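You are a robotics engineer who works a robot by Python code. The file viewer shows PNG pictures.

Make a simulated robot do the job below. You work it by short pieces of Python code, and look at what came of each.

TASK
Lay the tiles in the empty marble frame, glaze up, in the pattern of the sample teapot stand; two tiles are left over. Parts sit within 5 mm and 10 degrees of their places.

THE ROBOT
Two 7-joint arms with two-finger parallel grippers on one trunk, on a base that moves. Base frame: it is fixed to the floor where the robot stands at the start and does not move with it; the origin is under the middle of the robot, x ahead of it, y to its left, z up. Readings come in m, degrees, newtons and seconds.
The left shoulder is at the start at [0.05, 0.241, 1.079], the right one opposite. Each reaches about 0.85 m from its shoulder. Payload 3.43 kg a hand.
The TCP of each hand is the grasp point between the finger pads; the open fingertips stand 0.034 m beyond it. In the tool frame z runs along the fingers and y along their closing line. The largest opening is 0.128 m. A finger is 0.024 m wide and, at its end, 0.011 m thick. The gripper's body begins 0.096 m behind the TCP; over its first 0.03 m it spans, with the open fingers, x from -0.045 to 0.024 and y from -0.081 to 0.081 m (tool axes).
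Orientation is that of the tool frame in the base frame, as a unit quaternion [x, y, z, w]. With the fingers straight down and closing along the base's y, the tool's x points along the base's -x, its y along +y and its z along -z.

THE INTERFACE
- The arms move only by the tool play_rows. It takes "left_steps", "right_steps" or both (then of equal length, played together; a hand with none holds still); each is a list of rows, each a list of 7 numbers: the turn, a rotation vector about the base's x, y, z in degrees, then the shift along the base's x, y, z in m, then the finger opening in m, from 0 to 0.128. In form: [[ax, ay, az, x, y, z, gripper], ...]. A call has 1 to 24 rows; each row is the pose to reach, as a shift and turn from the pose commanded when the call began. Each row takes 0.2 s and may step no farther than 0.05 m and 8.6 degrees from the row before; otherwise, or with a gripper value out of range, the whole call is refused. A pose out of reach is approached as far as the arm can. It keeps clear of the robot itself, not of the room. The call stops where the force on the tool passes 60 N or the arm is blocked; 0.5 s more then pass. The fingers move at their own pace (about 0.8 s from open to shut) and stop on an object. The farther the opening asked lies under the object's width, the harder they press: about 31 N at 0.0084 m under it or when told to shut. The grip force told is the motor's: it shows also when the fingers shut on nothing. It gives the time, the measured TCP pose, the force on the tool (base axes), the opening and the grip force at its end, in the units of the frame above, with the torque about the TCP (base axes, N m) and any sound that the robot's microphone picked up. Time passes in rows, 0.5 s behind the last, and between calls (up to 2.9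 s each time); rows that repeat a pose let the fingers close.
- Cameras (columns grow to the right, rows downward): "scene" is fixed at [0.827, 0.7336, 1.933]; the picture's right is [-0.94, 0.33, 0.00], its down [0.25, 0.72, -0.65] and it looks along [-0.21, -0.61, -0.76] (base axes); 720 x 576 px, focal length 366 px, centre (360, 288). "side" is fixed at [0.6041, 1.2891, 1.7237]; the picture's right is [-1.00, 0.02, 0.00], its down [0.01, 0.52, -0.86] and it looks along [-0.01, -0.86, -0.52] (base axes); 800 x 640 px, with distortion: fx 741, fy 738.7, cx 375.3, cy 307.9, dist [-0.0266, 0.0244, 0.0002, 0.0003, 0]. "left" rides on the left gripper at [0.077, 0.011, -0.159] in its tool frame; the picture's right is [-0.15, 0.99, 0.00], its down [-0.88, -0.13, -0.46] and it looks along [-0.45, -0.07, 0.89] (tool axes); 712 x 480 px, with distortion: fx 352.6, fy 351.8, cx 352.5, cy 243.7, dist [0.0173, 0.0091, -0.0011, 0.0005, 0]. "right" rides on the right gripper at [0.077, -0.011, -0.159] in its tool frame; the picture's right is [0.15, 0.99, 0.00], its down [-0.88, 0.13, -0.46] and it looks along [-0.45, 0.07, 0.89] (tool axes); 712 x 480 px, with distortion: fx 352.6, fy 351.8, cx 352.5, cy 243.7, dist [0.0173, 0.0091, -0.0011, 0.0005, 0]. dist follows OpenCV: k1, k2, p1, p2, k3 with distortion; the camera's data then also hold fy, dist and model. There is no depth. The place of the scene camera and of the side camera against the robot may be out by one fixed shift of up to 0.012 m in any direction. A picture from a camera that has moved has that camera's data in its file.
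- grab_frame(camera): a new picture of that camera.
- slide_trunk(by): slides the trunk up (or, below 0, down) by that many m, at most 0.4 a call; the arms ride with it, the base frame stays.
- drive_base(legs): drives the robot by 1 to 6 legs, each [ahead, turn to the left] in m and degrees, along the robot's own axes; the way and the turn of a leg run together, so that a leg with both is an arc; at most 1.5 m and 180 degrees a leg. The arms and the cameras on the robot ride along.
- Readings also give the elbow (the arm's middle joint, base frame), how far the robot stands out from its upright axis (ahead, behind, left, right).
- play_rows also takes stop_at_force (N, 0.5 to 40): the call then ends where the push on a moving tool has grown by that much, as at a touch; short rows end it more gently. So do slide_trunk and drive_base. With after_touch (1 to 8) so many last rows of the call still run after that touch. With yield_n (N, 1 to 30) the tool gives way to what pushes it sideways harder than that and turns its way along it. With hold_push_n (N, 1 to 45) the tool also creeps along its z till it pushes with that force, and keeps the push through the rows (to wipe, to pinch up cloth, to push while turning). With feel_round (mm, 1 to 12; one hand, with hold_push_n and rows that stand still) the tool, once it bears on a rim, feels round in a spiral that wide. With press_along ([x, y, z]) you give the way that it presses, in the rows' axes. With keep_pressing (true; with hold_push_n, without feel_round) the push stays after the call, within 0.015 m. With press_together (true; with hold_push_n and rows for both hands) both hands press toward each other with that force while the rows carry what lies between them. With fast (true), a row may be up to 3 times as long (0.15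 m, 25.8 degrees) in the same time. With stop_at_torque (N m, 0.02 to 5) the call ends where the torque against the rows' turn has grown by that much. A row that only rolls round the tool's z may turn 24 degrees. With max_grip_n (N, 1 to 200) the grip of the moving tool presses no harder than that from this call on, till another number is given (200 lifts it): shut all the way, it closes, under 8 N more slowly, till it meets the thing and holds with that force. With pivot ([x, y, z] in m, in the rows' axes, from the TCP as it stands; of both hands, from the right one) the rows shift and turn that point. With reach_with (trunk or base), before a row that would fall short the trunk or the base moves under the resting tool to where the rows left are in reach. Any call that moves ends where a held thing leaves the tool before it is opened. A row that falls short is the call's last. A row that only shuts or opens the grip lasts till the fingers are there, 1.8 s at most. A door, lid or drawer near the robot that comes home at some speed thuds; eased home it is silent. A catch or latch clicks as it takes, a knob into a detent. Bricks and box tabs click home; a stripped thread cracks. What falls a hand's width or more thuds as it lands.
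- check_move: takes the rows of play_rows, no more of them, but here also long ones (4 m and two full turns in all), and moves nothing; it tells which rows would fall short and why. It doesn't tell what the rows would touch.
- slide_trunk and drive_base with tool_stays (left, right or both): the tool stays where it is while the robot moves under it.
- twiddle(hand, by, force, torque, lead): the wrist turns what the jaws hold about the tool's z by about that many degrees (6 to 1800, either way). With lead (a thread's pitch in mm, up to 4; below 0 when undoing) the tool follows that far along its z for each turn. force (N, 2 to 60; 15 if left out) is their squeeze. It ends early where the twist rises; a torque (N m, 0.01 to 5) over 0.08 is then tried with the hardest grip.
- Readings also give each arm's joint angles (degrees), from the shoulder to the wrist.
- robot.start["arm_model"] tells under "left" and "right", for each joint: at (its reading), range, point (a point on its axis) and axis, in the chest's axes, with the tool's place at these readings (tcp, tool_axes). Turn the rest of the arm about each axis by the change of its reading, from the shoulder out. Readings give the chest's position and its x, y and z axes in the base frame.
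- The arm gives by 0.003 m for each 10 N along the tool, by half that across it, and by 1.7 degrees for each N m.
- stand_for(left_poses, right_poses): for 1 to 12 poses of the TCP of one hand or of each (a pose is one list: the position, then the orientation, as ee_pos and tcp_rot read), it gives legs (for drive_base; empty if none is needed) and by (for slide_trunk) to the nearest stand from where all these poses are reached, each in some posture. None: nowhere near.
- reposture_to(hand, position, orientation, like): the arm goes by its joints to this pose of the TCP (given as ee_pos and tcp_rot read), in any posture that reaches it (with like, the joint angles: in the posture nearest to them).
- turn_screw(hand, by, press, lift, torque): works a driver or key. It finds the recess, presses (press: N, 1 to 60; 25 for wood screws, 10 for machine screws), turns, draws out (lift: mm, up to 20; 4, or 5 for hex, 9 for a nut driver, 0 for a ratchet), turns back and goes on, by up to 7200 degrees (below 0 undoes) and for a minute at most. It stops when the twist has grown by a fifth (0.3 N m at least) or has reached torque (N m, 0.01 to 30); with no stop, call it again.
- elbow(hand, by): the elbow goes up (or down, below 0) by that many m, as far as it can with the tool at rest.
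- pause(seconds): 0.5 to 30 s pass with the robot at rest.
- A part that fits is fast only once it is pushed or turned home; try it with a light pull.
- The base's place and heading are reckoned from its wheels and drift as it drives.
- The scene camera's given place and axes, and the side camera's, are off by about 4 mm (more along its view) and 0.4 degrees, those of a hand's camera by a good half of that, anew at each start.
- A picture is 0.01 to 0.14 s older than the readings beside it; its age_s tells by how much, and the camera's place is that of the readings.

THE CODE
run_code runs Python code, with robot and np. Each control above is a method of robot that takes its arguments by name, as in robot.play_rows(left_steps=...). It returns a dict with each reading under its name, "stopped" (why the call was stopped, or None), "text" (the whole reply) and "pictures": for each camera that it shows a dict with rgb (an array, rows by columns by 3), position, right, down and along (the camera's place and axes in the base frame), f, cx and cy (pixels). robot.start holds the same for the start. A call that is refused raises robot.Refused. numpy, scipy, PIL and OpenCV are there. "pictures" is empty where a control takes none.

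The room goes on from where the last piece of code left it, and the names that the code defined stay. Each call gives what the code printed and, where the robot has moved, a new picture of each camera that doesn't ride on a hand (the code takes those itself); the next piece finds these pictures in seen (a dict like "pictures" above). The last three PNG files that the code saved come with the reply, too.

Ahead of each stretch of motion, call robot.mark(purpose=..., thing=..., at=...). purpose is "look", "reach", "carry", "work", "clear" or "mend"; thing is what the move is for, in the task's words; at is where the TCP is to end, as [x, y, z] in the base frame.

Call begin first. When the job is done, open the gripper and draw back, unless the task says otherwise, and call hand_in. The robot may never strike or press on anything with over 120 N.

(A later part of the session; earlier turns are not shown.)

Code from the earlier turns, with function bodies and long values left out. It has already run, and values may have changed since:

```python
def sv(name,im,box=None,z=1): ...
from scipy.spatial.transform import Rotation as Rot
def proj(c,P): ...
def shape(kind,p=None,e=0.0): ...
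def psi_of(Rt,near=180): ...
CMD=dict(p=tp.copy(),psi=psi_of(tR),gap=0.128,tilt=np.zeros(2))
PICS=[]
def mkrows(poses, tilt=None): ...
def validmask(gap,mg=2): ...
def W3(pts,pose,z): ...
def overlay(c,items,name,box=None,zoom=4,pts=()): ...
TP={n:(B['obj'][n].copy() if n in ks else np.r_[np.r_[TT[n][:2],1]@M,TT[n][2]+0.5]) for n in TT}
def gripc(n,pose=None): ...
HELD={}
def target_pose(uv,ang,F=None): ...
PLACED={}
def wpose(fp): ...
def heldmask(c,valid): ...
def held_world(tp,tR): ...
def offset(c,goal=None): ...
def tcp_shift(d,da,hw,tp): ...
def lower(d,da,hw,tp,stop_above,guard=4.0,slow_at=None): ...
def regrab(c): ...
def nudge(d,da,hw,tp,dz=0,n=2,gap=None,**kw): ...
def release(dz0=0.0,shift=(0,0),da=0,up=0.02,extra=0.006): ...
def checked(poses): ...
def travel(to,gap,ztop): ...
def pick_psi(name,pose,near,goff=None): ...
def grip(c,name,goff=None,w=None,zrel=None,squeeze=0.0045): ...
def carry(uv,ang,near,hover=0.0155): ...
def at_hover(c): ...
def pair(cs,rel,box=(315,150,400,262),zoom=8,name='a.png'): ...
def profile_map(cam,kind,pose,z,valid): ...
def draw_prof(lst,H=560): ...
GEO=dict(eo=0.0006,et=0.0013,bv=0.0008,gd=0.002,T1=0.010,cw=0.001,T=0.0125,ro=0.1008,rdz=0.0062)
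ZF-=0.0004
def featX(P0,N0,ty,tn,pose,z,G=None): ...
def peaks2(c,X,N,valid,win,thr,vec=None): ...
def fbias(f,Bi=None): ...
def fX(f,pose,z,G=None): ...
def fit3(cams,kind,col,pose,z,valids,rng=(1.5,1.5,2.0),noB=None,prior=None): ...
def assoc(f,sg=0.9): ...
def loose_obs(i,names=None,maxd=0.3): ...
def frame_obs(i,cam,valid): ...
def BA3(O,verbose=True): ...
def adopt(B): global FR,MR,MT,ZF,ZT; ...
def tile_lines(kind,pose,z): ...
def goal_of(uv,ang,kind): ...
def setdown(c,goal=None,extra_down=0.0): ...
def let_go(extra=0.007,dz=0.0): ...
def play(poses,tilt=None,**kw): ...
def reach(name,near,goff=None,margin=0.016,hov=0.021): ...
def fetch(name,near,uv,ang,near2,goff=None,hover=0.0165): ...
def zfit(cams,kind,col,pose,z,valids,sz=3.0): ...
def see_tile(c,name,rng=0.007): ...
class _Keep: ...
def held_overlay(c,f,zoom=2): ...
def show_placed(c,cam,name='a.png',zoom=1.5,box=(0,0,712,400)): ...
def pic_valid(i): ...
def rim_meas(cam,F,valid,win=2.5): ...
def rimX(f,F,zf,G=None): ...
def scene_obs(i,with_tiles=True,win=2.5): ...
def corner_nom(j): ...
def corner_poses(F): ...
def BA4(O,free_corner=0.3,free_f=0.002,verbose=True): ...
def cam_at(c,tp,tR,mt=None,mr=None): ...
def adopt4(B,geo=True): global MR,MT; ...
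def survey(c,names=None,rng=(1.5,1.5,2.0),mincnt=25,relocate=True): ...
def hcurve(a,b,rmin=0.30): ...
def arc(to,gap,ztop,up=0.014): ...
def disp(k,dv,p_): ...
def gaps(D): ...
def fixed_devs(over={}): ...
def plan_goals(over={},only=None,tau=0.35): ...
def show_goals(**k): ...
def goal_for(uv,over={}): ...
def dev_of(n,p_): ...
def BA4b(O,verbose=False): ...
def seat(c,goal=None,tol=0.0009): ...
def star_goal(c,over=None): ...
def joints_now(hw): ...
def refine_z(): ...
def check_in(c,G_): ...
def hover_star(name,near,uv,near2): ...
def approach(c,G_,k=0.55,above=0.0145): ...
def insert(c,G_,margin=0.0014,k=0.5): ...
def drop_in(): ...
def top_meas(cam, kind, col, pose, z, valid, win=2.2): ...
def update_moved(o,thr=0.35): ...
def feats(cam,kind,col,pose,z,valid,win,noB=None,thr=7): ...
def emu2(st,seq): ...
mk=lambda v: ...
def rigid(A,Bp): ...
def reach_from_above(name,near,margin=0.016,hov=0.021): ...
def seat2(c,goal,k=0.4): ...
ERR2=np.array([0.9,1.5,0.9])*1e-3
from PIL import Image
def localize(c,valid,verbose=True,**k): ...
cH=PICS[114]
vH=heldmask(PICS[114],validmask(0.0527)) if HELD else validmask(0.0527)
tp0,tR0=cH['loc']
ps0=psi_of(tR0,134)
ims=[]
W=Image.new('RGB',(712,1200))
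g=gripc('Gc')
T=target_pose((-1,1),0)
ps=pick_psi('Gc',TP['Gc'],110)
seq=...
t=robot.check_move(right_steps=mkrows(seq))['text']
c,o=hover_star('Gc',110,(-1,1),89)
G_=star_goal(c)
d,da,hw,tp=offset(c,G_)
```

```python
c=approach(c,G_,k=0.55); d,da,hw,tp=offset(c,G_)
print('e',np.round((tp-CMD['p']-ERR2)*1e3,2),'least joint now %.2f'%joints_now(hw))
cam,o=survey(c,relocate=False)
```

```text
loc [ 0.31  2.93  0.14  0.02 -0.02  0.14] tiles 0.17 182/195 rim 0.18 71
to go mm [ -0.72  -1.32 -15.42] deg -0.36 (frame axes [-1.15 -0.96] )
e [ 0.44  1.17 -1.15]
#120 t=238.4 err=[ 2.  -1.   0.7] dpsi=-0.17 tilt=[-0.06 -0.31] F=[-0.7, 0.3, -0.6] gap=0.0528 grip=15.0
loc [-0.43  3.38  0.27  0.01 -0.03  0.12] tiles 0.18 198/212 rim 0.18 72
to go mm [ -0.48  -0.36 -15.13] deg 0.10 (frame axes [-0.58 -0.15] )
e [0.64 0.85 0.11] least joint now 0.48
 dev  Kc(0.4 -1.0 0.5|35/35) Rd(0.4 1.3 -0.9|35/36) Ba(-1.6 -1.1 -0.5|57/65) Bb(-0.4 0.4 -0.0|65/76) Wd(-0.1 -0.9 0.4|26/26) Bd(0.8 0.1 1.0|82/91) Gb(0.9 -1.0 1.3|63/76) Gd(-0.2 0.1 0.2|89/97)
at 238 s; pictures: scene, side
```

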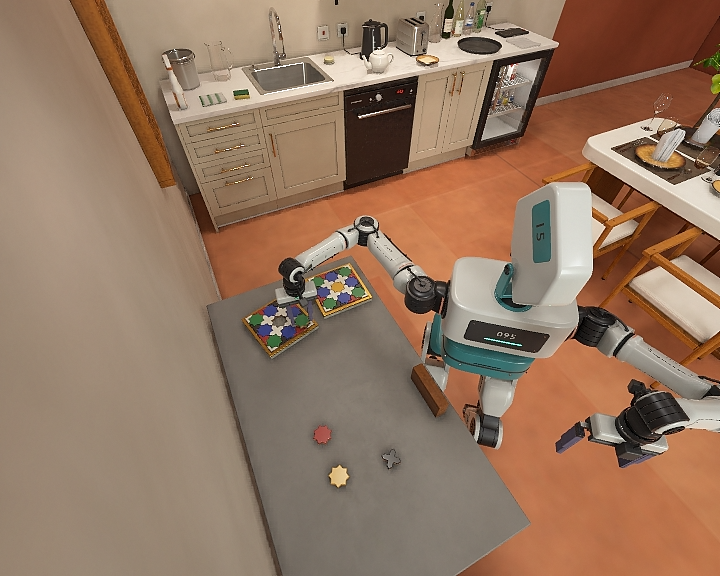

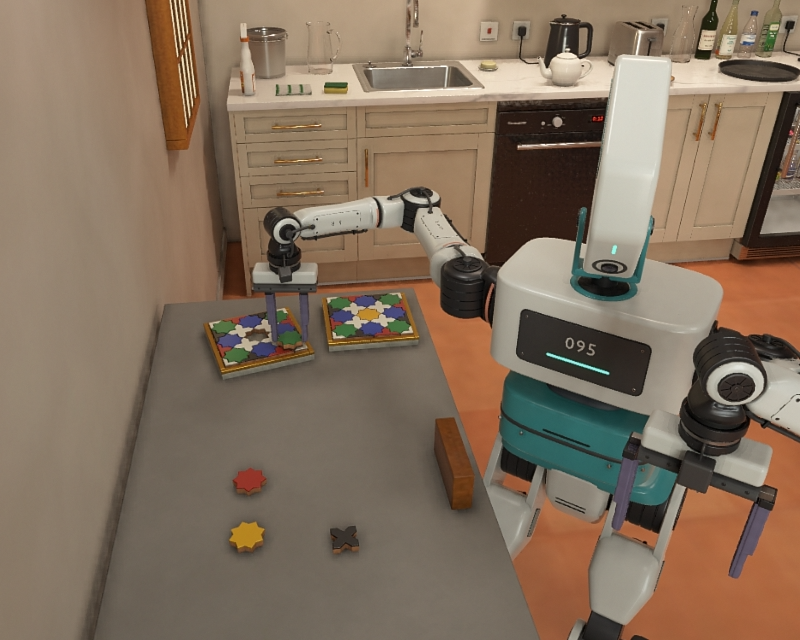

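```python
c=insert(c,G_,k=0.35); f,d,da,hw,tp=check_in(c,G_)
```

```text
loc [-0.43  3.38  0.27  0.01 -0.03  0.12] tiles 0.18 198/212 rim 0.18 72
to go mm [ -0.48  -0.36 -15.13] deg 0.10 (frame axes [-0.58 -0.15] )
e [0.64 0.85 0.11]
#121 t=240.5 err=[ 0.2 -0.5  1.1] dpsi=-0.20 tilt=[ 0.01 -0.23] F=[1.2, 0.1, 0.0] gap=0.0528 grip=15.5
inserted [   0.05   -0.58 -112.5 ] z -31.5 rms 0.29 81/95 sd [0.06 0.09 0.21]
  slip [-0.03  0.03  0.09]
loc [ 0.36  2.99 -0.25 -0.    0.    0.12] tiles 0.16 173/188 rim 0.14 67
to go mm [ 0.75 -0.53 -5.76] deg 0.06 (frame axes [ 0.5  -0.77] )
e [-0.36  1.04 -0.07] finger gap to tops 1.26 least joint 0.41
at 241 s; pictures: scene, side
```

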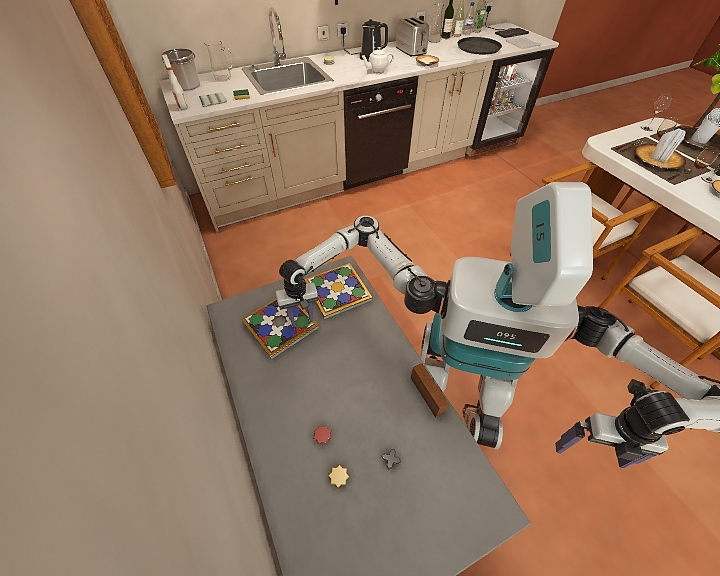

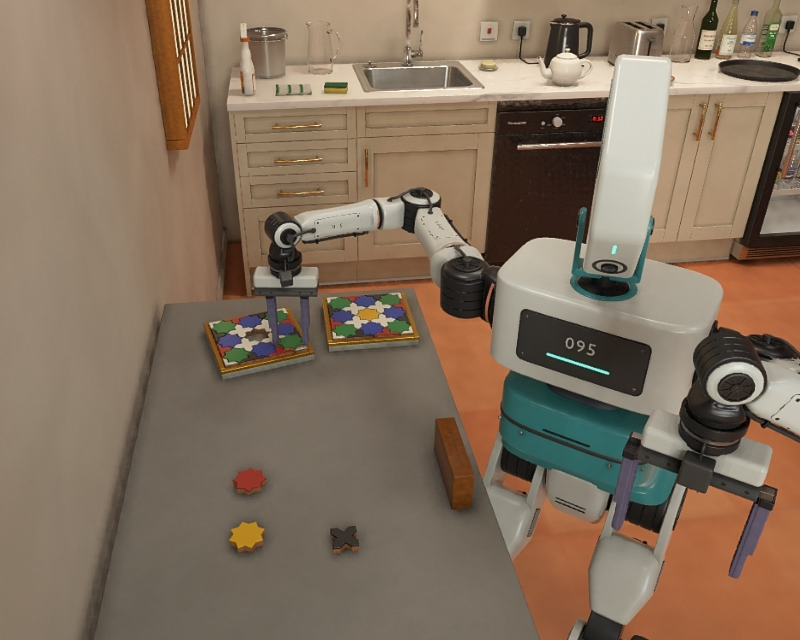

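```python
c,o=drop_in()
```

```text
#122 t=241.5 err=[ 0.2 -0.4  0.9] dpsi=-0.20 tilt=[ 0.01 -0.23] F=[-0.6, 0.6, -0.4] gap=0.0610 grip=0.1
loc [ 0.44  3.01 -0.34 -0.01  0.01  0.12] tiles 0.18 163/176 rim 0.11 68
 dev  Kc(0.4 -1.0 0.6|35/35) Rd(0.4 0.5 -0.4|31/35) Ba(-1.5 -1.0 -0.8|69/83) Bb(-0.4 0.5 -0.0|55/65) Bd(0.8 0.2 0.6|74/91) Gb(0.9 -1.1 1.2|55/59) Gd(-0.2 0.1 0.2|94/97) Gc(-1.4 0.8 0.3|59/89)
height over its place -0.6 +- 0.6 mm
at 242 s; pictures: scene, side, a.png
```

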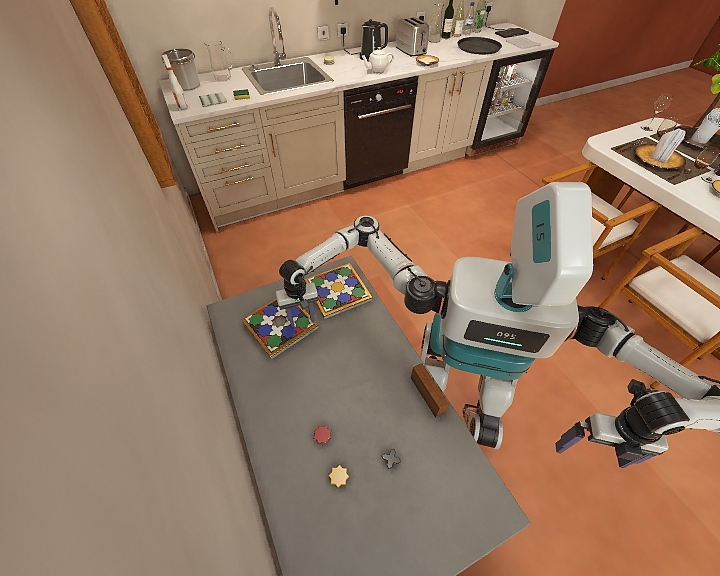

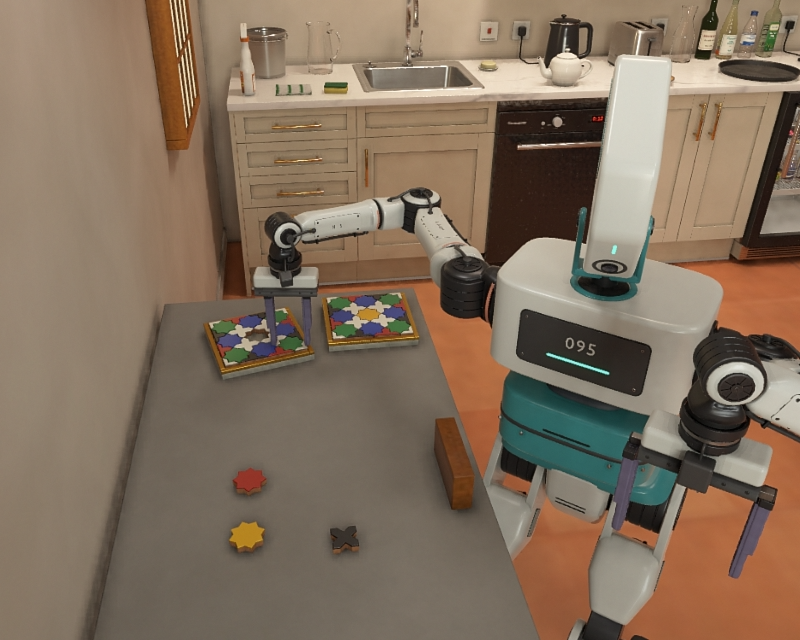

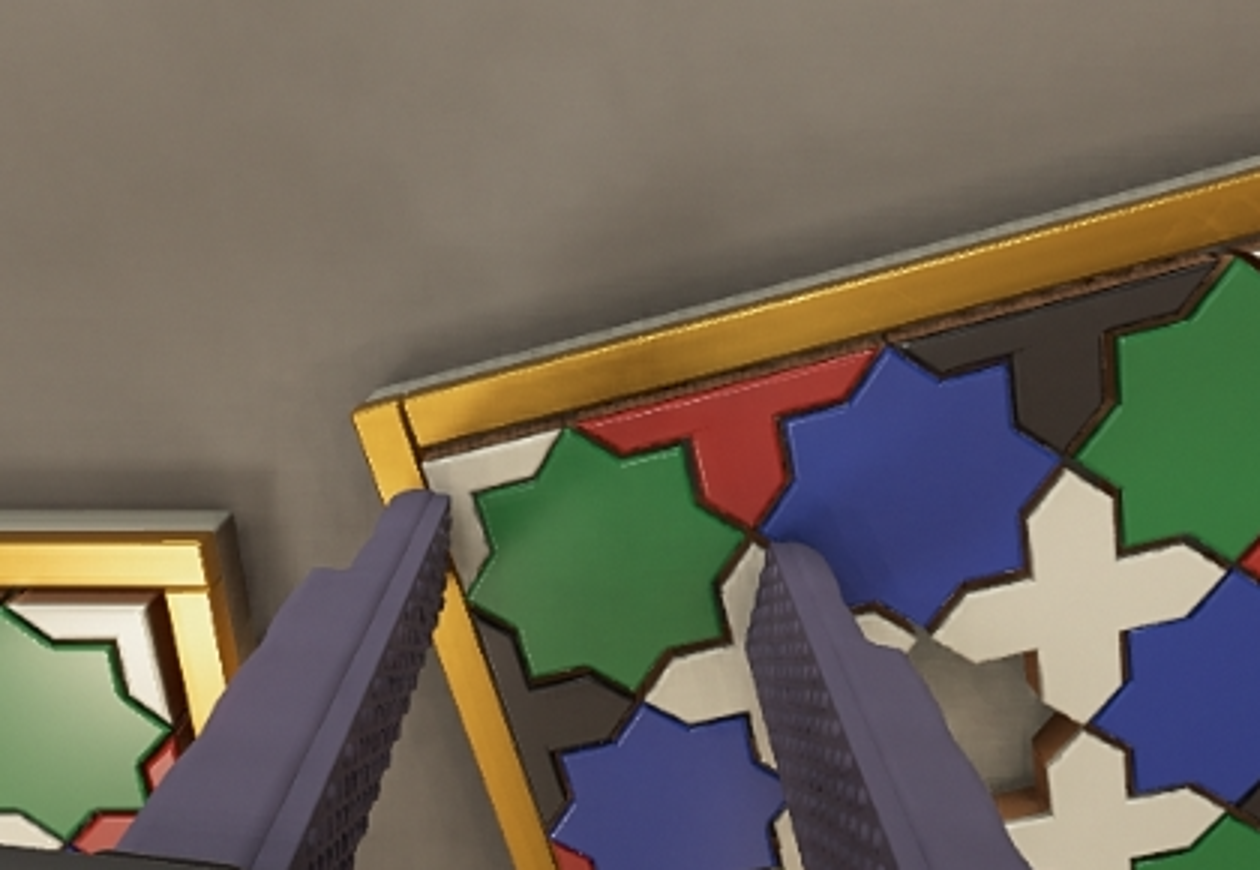

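```python
g=gripc('Y');T=target_pose((0,0),0);ps=pick_psi('Y',TP['Y'],95)
seq=[(*CMD['p'][:2],0.893,CMD['psi'],0.06),(*g,0.893,ps,0.06),(*g,0.842,ps,0.06),(*g,0.893,ps,0.06),(*T[:2],0.893,89,0.06),(*T[:2],0.86,89,0.06)]
t=robot.check_move(right_steps=mkrows(seq))['text'];print(ps,t)
assert 'every row is in reach' in t
c,o=hover_star('Y',95,(0,0),89); G_=star_goal(c); d,da,hw,tp=offset(c,G_)
print('e',np.round((tp-CMD['p']-ERR2)*1e3,2),'least joint now %.2f'%joints_now(hw))
```

```text
91.41336374698935 every row is in reach
#123 t=245.2 err=[-1.1 -2.9 -0.5] dpsi=0.05 tilt=[ 0.14 -0.31] F=[0.7, -0.4, -1.0] gap=0.0688 grip=0.1
Y moved [ 0.5 -2.1 -0.9] 107/107
pick correction mm [  2.4   2.5 -20.5] deg -0.95
#124 t=246.7 err=[ 1.3 -1.2  0.4] dpsi=0.11 tilt=[-0.15 -0.35] F=[-1.0, -0.6, 0.0] gap=0.0531 grip=14.8
in hand [ -1.55  -0.51 -67.41] z -31.4 rms 0.68 79/99 sd [0.07 0.09 0.21]
#125 t=250.8 err=[-0.7 -2.5  4.9] dpsi=0.13 tilt=[0.15 0.03] F=[-0.3, -0.3, -0.2] gap=0.0528 grip=14.7
at hover [ -1.55  -0.51 -67.51] z -31.4 rms 0.47 84/97 sd [0.06 0.09 0.21]
both [ -1.55  -0.51 -67.46] z -31.4 rms 0.55 162/196 sd [0.05 0.06 0.15]
held z -31.44 -> -32.72
 dev  Kc(0.3 1.6 0.7|35/35) Rd(0.3 1.1 1.0|29/36) Kb(-0.6 0.6 -0.1|35/35) Ga(-1.1 -0.2 -0.3|35/35) Ba(0.0 -0.8 -0.0|26/33) Bb(-0.3 1.5 0.1|63/96) Bc(0.6 -0.7 0.3|53/58) Bd(0.7 0.4 1.0|62/80) Gb(1.3 -1.2 0.9|32/36) Gd(-0.5 0.4 0.0|60/72) Gc(-0.9 1.0 -1.6|60/83)
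goal [-0.37 -0.57 -0.02] least joint 1.04
loc [ 0.83  2.53 -0.6  -0.01  0.01  0.1 ] tiles 0.29 206/239 rim 0.32 111
to go mm [  0.5    1.26 -19.08] deg -0.13 (frame axes [0.93 0.99] )
e [-0.79 -1.42  3.35] least joint now -0.11
at 251 s; pictures: scene, side, a.png
```

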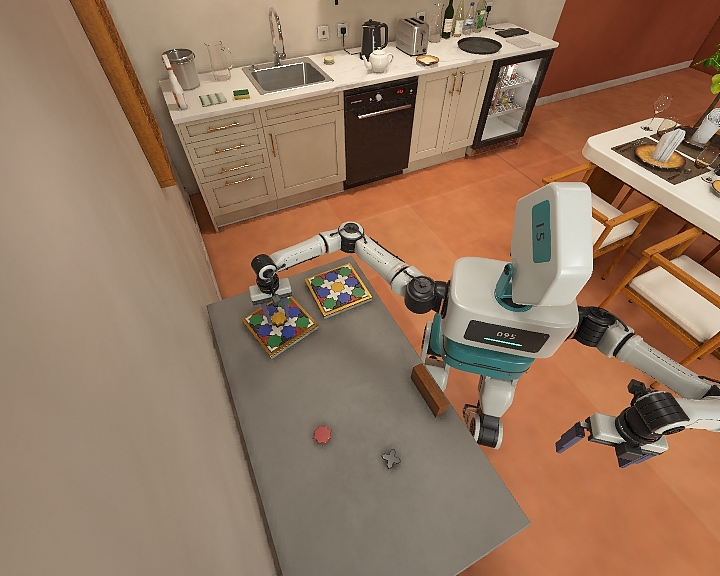

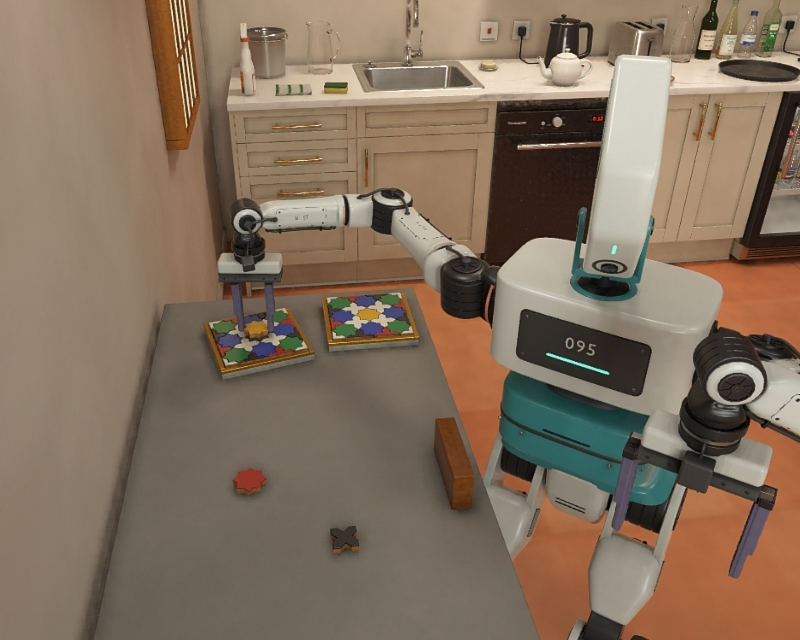

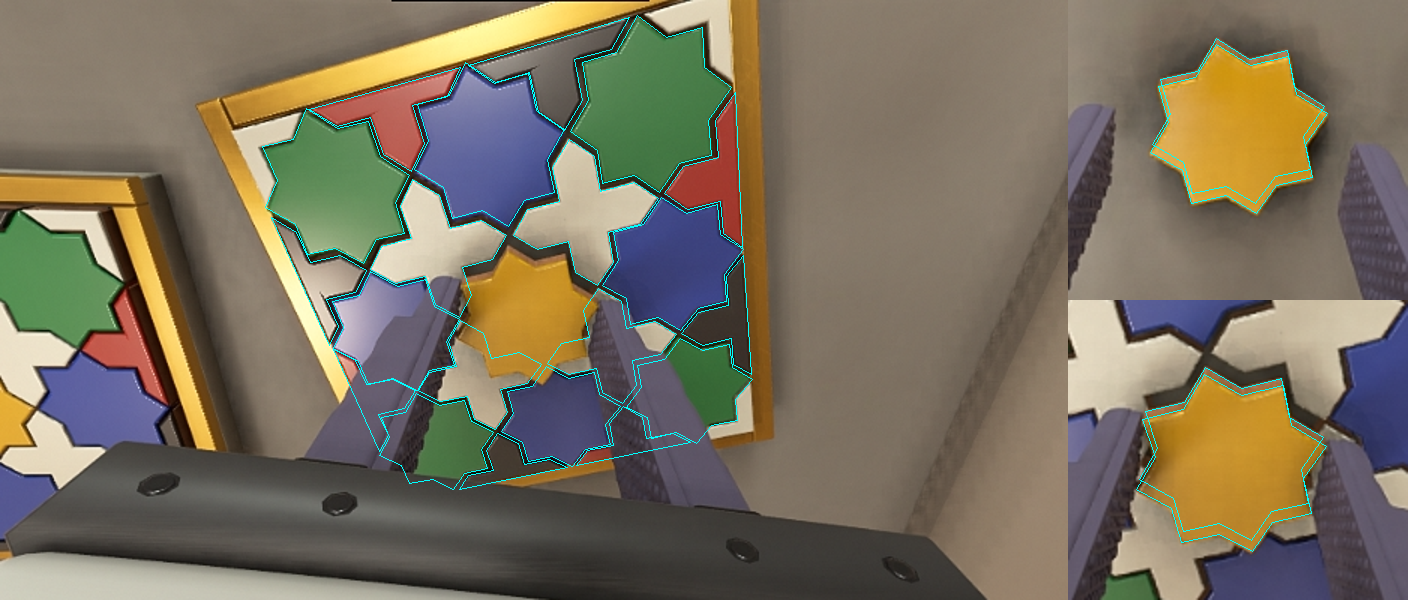

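```python
print(HELD)
W=Image.new('RGB',(1400,700))
for i,k in enumerate((125,120)):
    W.paste(Image.fromarray(PICS[k]['rgb']).crop((295,148,412,265)).resize((700,700),Image.BICUBIC),(700*i,0))
W.save('a.png')
```

```text
{'name': 'Y', 'kind': 'star', 'rel': array([ -0.0021,  -0.0006, -67.5193]), 'z': np.float64(-0.032715039971286955), 'gap': 0.0531, 'pics': [{'position': array([0.7872, 0.5689, 1.0021]), 'right': array([ 0.9878,  0.1559, -0.0036]), 'down': array([ 0.14  , -0.8768,  0.46  ]), 'along': array([ 0.0686, -0.4549, -0.8879]), 'f': 352.6, 'cx': 352.5, 'cy': 243.7, 'fy': 351.8, 'dist': array([ 0.0173,  0.0091, -0.0011,  0.0005,  0.    ]), 'model': 'radial', 'age_s': 0.017, 'rgb': array([[[154, 143, 128],
        [154, 144, 129],
        [153, 144, 129],
        ...,
        [154, 142, 126],
        [155, 143, 127],
        [155, 144, 127]],

       [[153, 143, 128],
        [154, 144, 130],
        [153, 144, 130],
        ...,
        [154, 142, 126],
        [156, 144, 128],
        [156, 144, 127]],

       [[152, 143, 128],
        [152, 143, 128],
        [153, 145, 130],
        ...,
        [155, 142, 126],
        [156, 143, 127],
        [156, 144, 127]],

       ...,

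       [[228, 229, 214],
        [229, 230, 215],
        [229, 230, 214],
        ...,
        [181, 181, 168],
        [180, 179, 167],
        [181, 180, 168]],

       [[230, 230, 215],
        [230, 230, 215],
        [229, 230, 214],
        ...,
        [180, 181, 167],
        [180, 180, 168],
        [179, 180, 167]],

       [[232, 230, 215],
        [230, 230, 214],
        [231, 231, 215],
        ...,
        [180, 181, 167],
        [181, 181, 168],
        [182, 182, 169]]], shape=(480, 712, 3), dtype=uint8), 'gap': 0.0531, 'rd': {'stopped': None, 'clock': 246.7, 'left_ee_pos': [0.2259, 0.6835, 1.0393], 'left_tcp_rot': [-0.482, 0.876, 0.0, 0.0], 'left_ft_force': [0.1, 0.3, -0.4], 'left_ft_torque': [0.02, -0.03, 0.0], 'left_finger_gap': 0.1279, 'left_grip_force': 0.0, 'left_joint angles': [104.9, 46.8, -70.0, 107.9, -69.0, 115.3, -112.2], 'left_elbow': [-0.0429, 0.7155, 1.1397], 'right_ee_pos': [0.7991, 0.4909, 0.8426], 'right_tcp_rot': [0.704, 0.71, -0.002, 0.001], 'right_ft_force': [-1.0, -0.6, 0.0], 'right_ft_torque': [0.04, 0.03, 0.01], 'right_finger_gap': 0.0531, 'right_grip_force': 14.8, 'right_joint angles': [81.3, 52.8, -75.6, 77.8, -96.7, 96.4, -9.0], 'right_elbow': [0.736, 0.2009, 1.0485], "right joints allow a turn about the tool's z of": [180.0, -160.0], 'trunk travel left (down, up)': [-0.248, 0.154], 'robot x, y, heading': [0.1992, 0.2458, 57.4], 'stands out': [0.613, 0.28, 0.523, 0.54], 'chest position': [0.198, 0.2446, 1.0746], 'chest axes': [[0.5372, 0.8434, 0.0001], [-0.8434, 0.5372, -0.0001], [-0.0001, 0.0, 1.0]]}, 'cmd': {'p': array([0.7976, 0.4922, 0.8427]), 'psi': 90.46349200653633, 'gap': 0.0487, 'tilt': array([0., 0.])}}, {'position': array([0.8408, 0.0091, 1.0365]), 'right': array([0.9913, 0.1312, 0.0026]), 'down': array([ 0.1157, -0.883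 ,  0.4549]), 'along': array([ 0.0621, -0.4507, -0.8906]), 'f': 352.6, 'cx': 352.5, 'cy': 243.7, 'fy': 351.8, 'dist': array([ 0.0173,  0.0091, -0.0011,  0.0005,  0.    ]), 'model': 'radial', 'age_s': 0.019, 'rgb': array([[[139, 126, 110],
        [140, 126, 111],
        [139, 126, 111],
        ...,
        [142, 129, 112],
        [143, 128, 112],
        [142, 127, 112]],

       [[138, 126, 109],
        [139, 126, 111],
        [140, 127, 112],
        ...,
        [143, 130, 113],
        [143, 129, 112],
        [144, 130, 114]],

       [[139, 127, 111],
        [137, 124, 109],
        [139, 126, 111],
        ...,
        [143, 129, 112],
        [144, 130, 112],
        [143, 129, 111]],

       ...,

       [[213, 212, 196],
        [213, 213, 197],
        [213, 212, 195],
        ...,
        [169, 167, 152],
        [170, 168, 153],
        [169, 167, 152]],

       [[213, 212, 196],
        [213, 212, 196],
        [212, 211, 195],
        ...,
        [170, 168, 153],
        [171, 169, 154],
        [170, 168, 154]],

       [[213, 212, 197],
        [214, 213, 197],
        [213, 212, 195],
        ...,
        [171, 169, 154],
        [169, 167, 152],
        [170, 169, 154]]], shape=(480, 712, 3), dtype=uint8), 'gap': 0.0528, 'rd': {'stopped': None, 'clock': 250.8, 'left_ee_pos': [0.226, 0.6836, 1.0392], 'left_tcp_rot': [-0.482, 0.876, 0.0, 0.0], 'left_ft_force': [1.0, 0.4, -0.1], 'left_ft_torque': [-0.02, -0.04, -0.01], 'left_finger_gap': 0.1279, 'left_grip_force': 0.0, 'left_joint angles': [104.9, 46.8, -70.0, 107.9, -69.0, 115.3, -112.2], 'left_elbow': [-0.0423, 0.7127, 1.1414], 'right_ee_pos': [0.8505, -0.0677, 0.8779], 'right_tcp_rot': [0.713, 0.702, 0.001, 0.001], 'right_ft_force': [-0.3, -0.3, -0.2], 'right_ft_torque': [-0.02, -0.04, 0.0], 'right_finger_gap':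 0.0528, 'right_grip_force': 14.7, 'right_joint angles': [83.2, 127.1, -82.3, 83.9, -86.1, 92.6, -74.5], 'right_elbow': [0.5581, -0.1252, 1.0972], "right joints allow a turn about the tool's z of": [250.0, -90.0], 'trunk travel left (down, up)': [-0.248, 0.154], 'robot x, y, heading': [0.1992, 0.2458, 57.4], 'stands out': [0.431, 0.28, 0.523, 0.787], 'chest position': [0.1981, 0.2446, 1.0741], 'chest axes': [[0.5372, 0.8434, 0.0], [-0.8434, 0.5372, 0.0], [0.0, 0.0, 1.0]]}, 'cmd': {'p': array([ 0.8515, -0.0654,  0.8728]), 'psi': 89.01014383871323, 'gap': 0.0487, 'tilt': array([0., 0.])}, 'loc': (array([ 0.8516, -0.0653,  0.8771]), array([[ 0.0135,  0.9999,  0.0025],
       [ 0.9999, -0.0135,  0.0001],
       [ 0.0002,  0.0025, -1.    ]])), 'locv': array([ 0.8323,  2.5335, -0.6   , -0.0083,  0.0109,  0.1008]), 'locsd': array([0.1142, 0.0886, 0.1037, 0.0596, 0.0638, 0.0396]), 'locok': np.int64(206)}], 'uv': (0, 0), 'ang': 0}
at 251 s; pictures: a.png
```

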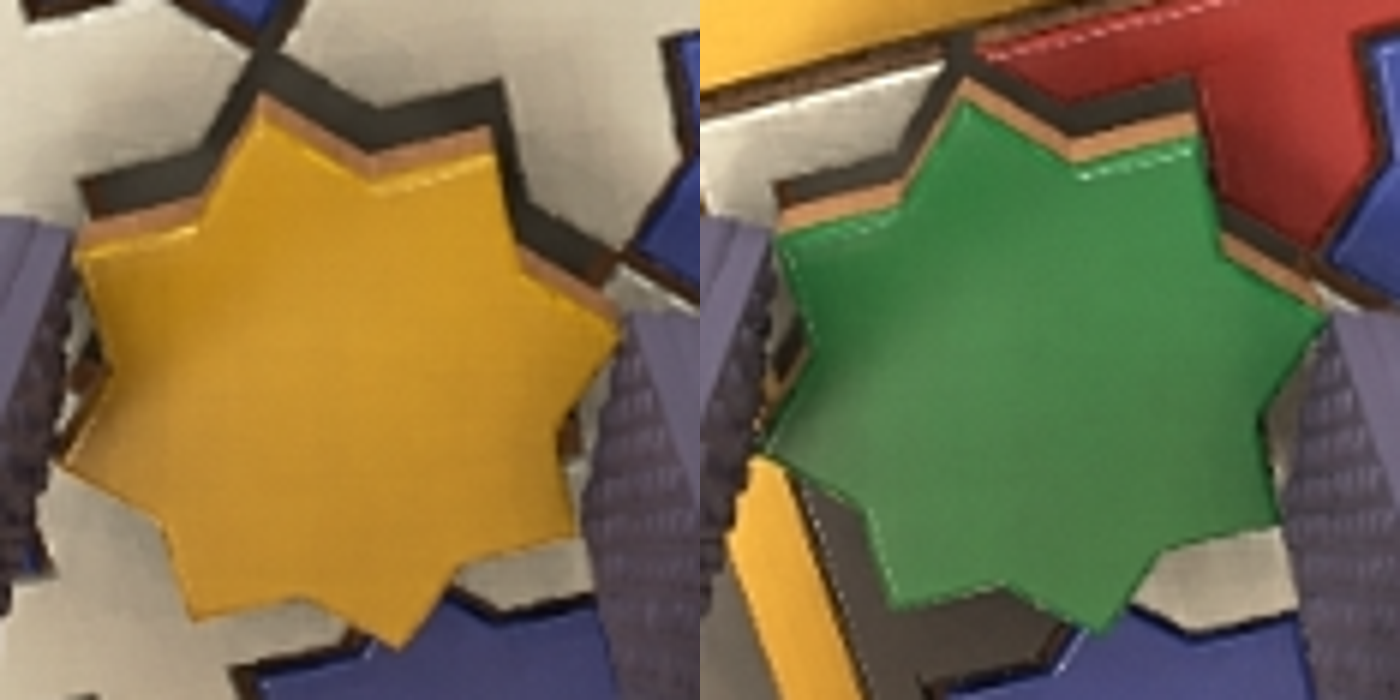

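```python
HELD['z']=-0.0316;HELD['rel']=np.array([-0.00163,-0.00053,-67.48])
c=approach(c,G_,k=0.55); d,da,hw,tp=offset(c,G_)
print('e',np.round((tp-CMD['p']-ERR2)*1e3,2),'least joint now %.2f'%joints_now(hw))
cam,o=survey(c,relocate=False)
it=[W3(shape(D['kind'],None,GEO['eo']),wpose(D['pose']),ZF-GEO['bv']) for n,D in PLACED.items() if D['kind']!='star']
overlay(cam,it,'a.png',box=(210,60,500,320),zoom=4);
```

```text
loc [ 0.83  2.53 -0.6  -0.01  0.01  0.1 ] tiles 0.29 204/237 rim 0.32 111
to go mm [  0.54   0.83 -20.2 ] deg -0.17 (frame axes [0.81 0.57] )
e [-0.8  -1.42  3.35]
#126 t=251.6 err=[ 0.2 -1.6  2.5] dpsi=-0.17 tilt=[0.05 0.08] F=[-0.5, 0.4, 0.2] gap=0.0528 grip=15.3
loc [ 0.6   2.71 -0.27 -0.04 -0.02  0.13] tiles 0.24 169/193 rim 0.35 107
to go mm [ -0.2   -0.22 -14.13] deg 0.32 (frame axes [-0.27 -0.13] )
e [-0.13 -0.41  1.34] least joint now 0.82
 dev  Kc(0.3 0.2 0.7|35/35) Rd(0.2 -0.1 0.7|26/35) Kb(-0.5 0.1 -0.1|35/35) Ga(-1.0 -0.2 -0.5|29/29) Bb(-0.4 1.3 -0.6|65/96) Bc(0.6 -0.5 0.1|59/63) Bd(0.7 0.4 1.0|65/74) Gb(1.2 -1.0 1.0|31/35) Gd(-0.6 0.4 0.1|55/72) Gc(-1.4 1.3 -0.1|64/83)
at 252 s; pictures: scene, side, a.png
```

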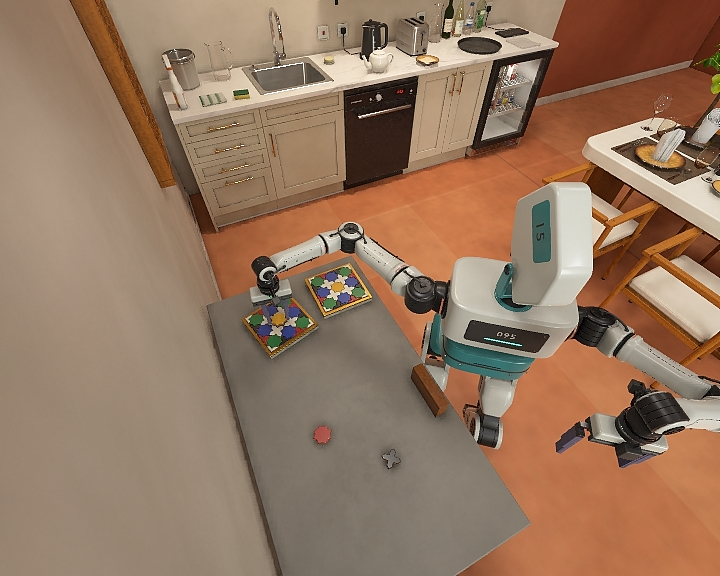

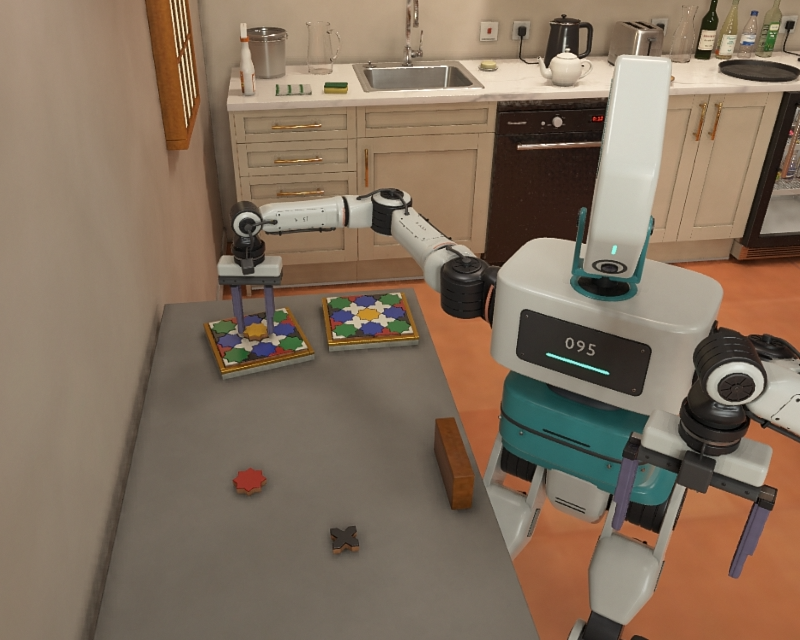

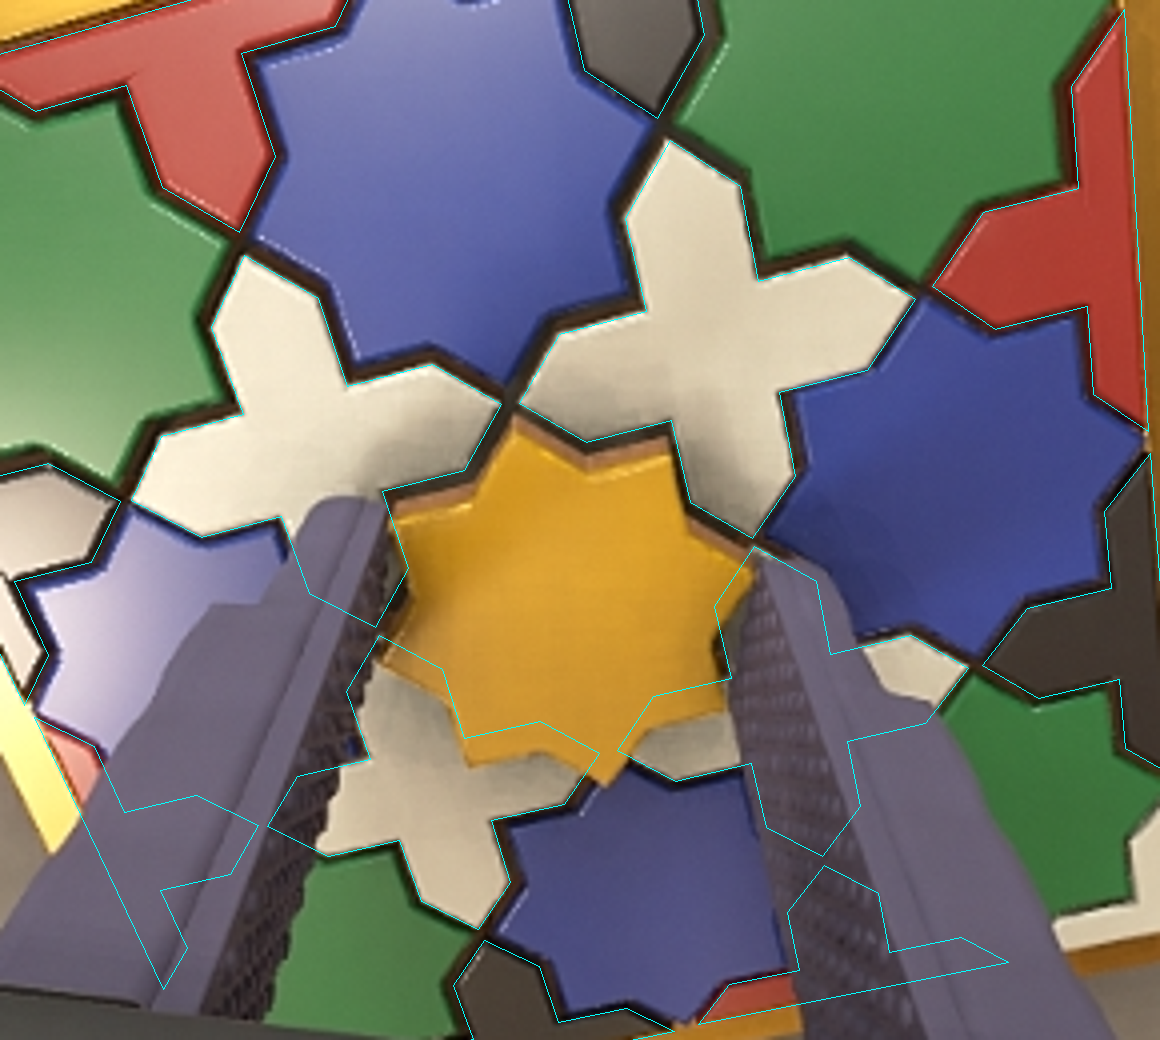

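```python
c=insert(c,G_,k=0.8); f,d,da,hw,tp=check_in(c,G_)
```

```text
loc [ 0.6   2.71 -0.27 -0.04 -0.02  0.13] tiles 0.24 169/193 rim 0.35 107
to go mm [ -0.2   -0.22 -14.13] deg 0.32 (frame axes [-0.27 -0.13] )
e [-0.13 -0.41  1.34]
#127 t=253.3 err=[ 0.3 -0.4  0.1] dpsi=-0.01 tilt=[ 0.11 -0.02] F=[-0.5, 0.1, 0.0] gap=0.0528 grip=15.1
inserted [ -2.08  -0.86 -67.41] z -31.6 rms 0.44 85/96 sd [0.06 0.09 0.2 ]
  slip [-0.45 -0.33  0.07]
loc [ 0.27  2.98  0.29 -0.01  0.01  0.13] tiles 0.20 170/183 rim 0.35 102
to go mm [ 0.29 -1.09 -5.07] deg -0.16 (frame axes [-0.13 -1.12] )
e [-0.3   1.05 -0.46] finger gap to tops 0.67 least joint -0.10
at 253 s; pictures: scene, side
```

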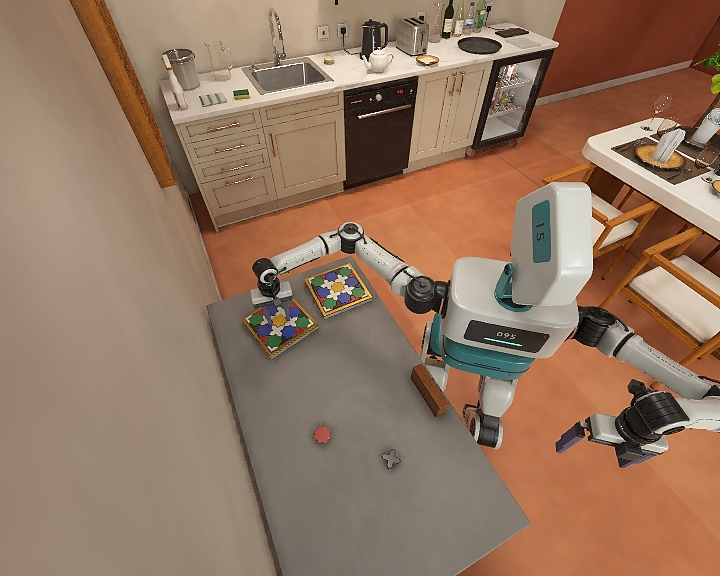

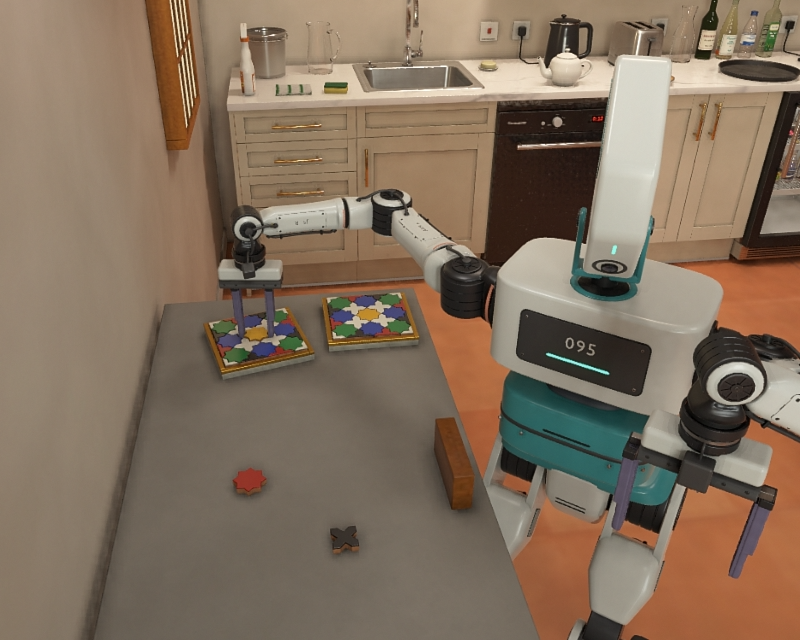

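```python
c,o=drop_in()
acc=np.mean([robot.grab_frame(camera='side')['pictures']['side']['rgb'].astype(float) for _ in range(4)],0).astype(np.uint8)
sv('b.png',acc,(195,280,430,385),6)
```

```text
#128 t=253.8 err=[ 0.4 -0.4  0.2] dpsi=-0.01 tilt=[ 0.09 -0.03] F=[0.2, 0.1, 0.8] gap=0.0606 grip=0.1
loc [ 0.24  3.    0.24 -0.    0.01  0.13] tiles 0.21 163/179 rim 0.41 101
 dev  Kc(0.3 1.5 0.7|35/35) Rd(0.1 2.2 -0.1|35/35) Kb(-0.5 -1.3 -0.1|33/33) Ga(-1.0 -0.3 -0.2|28/28) Bb(-0.2 0.5 0.4|67/96) Bc(0.4 -0.8 0.0|59/78) Bd(0.9 0.3 0.9|57/64) Gd(-0.6 0.4 0.1|48/72) Gc(-1.3 1.4 -0.1|58/83) Y(-0.1 0.2 0.1|58/83)
height over its place -3.3 +- 0.5 mm
at 254 s; pictures: scene, side, a.png, b.png
```

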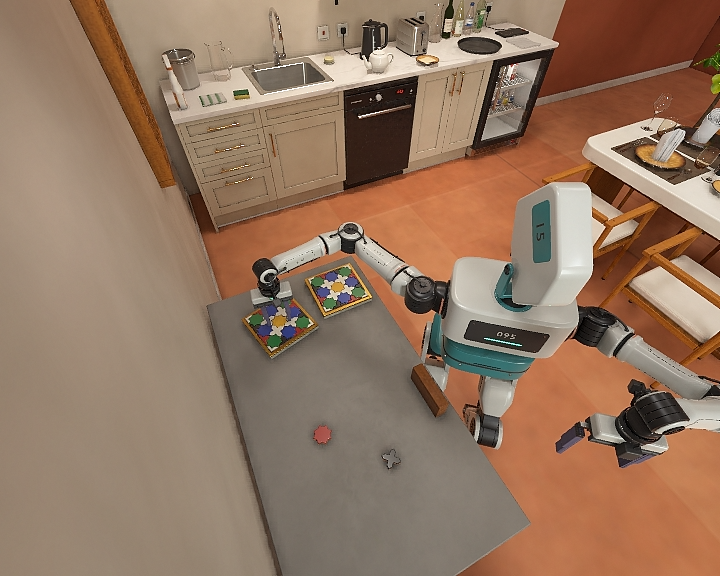

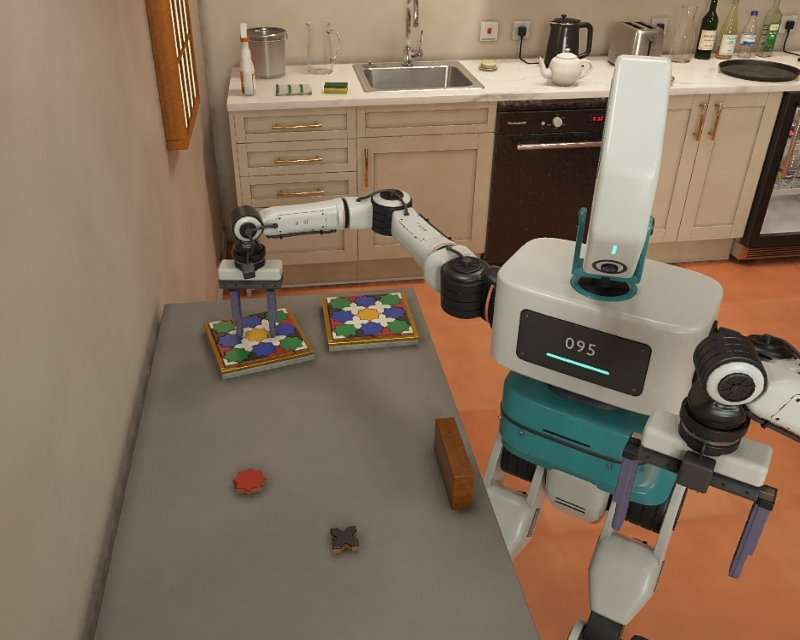

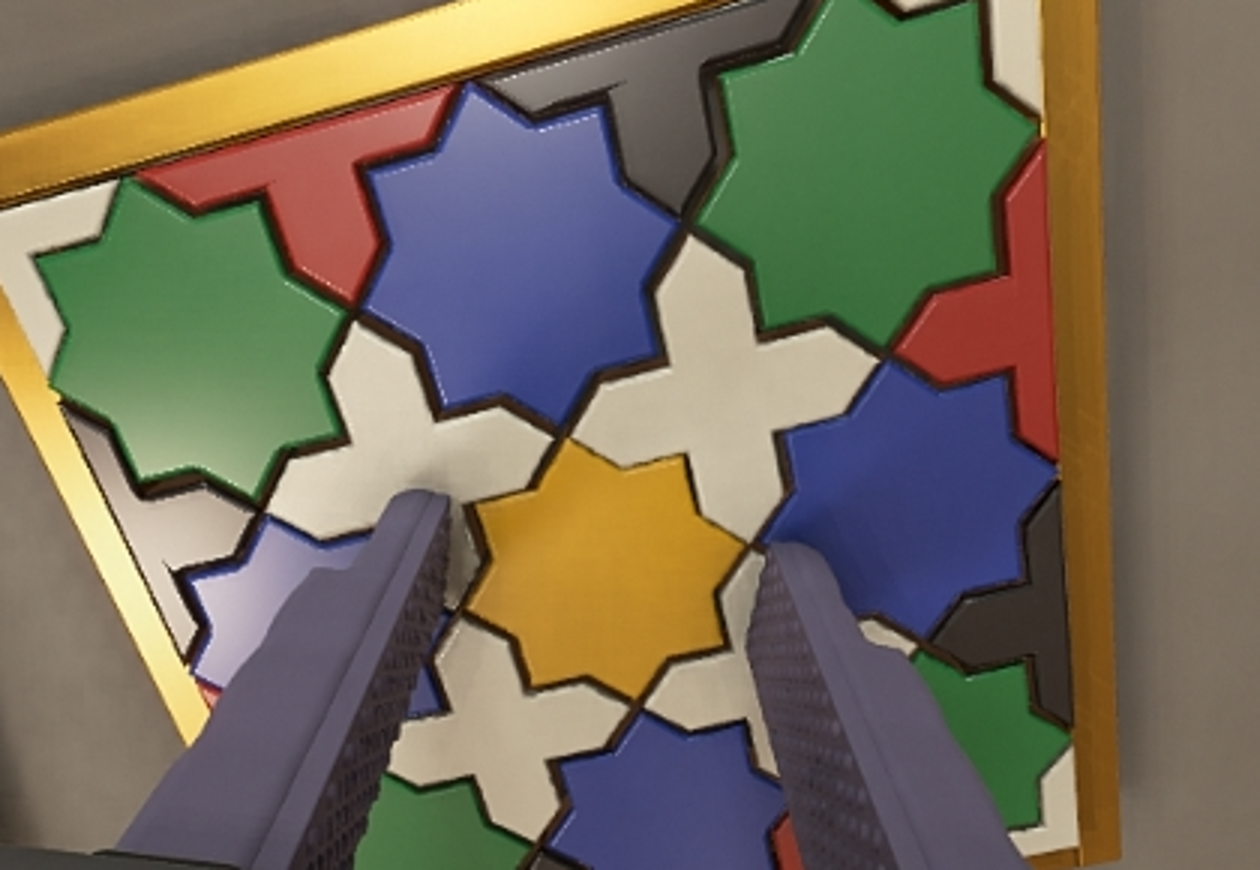

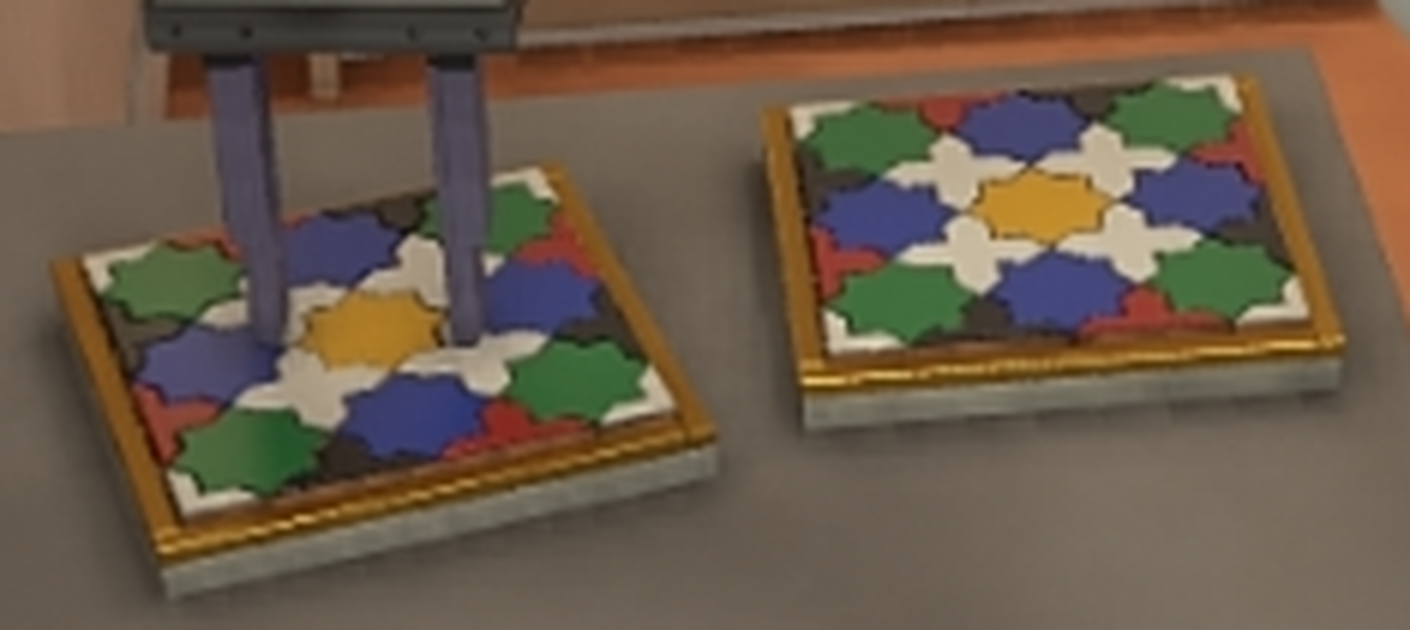

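```python
p0=CMD['p'].copy();ps=CMD['psi'];g0=CMD['gap'];end=np.array([0.815,-0.105,1.0])
poses=[]
for sz_,sx in ((0.05,0),(0.18,0),(0.40,0.12),(0.64,0.40),(0.84,0.72),(0.96,0.93),(1,1)):
    poses.append((*(p0[:2]+(end[:2]-p0[:2])*sx),p0[2]+(end[2]-p0[2])*sz_,ps,g0+(0.128-g0)*min(1,sx*1.3)))
checked(poses)
robot.mark(purpose='clear',thing='tiled marble frame',at=[float(x) for x in end])
c=play(poses)
sv('a.png',c['rgb'],(0,0,712,330),2)
acc=np.mean([robot.grab_frame(camera='side')['pictures']['side']['rgb'].astype(float) for _ in range(5)],0).astype(np.uint8)
sv('b.png',acc,(195,280,430,385),6)
```

```text
#129 t=255.5 err=[-0.7 -0.2  0.1] dpsi=0.05 tilt=[ 0.23 -0.39] F=[-0.3, -0.3, 0.9] gap=0.1277 grip=0.1
at 256 s; pictures: scene, side, a.png, b.png
```

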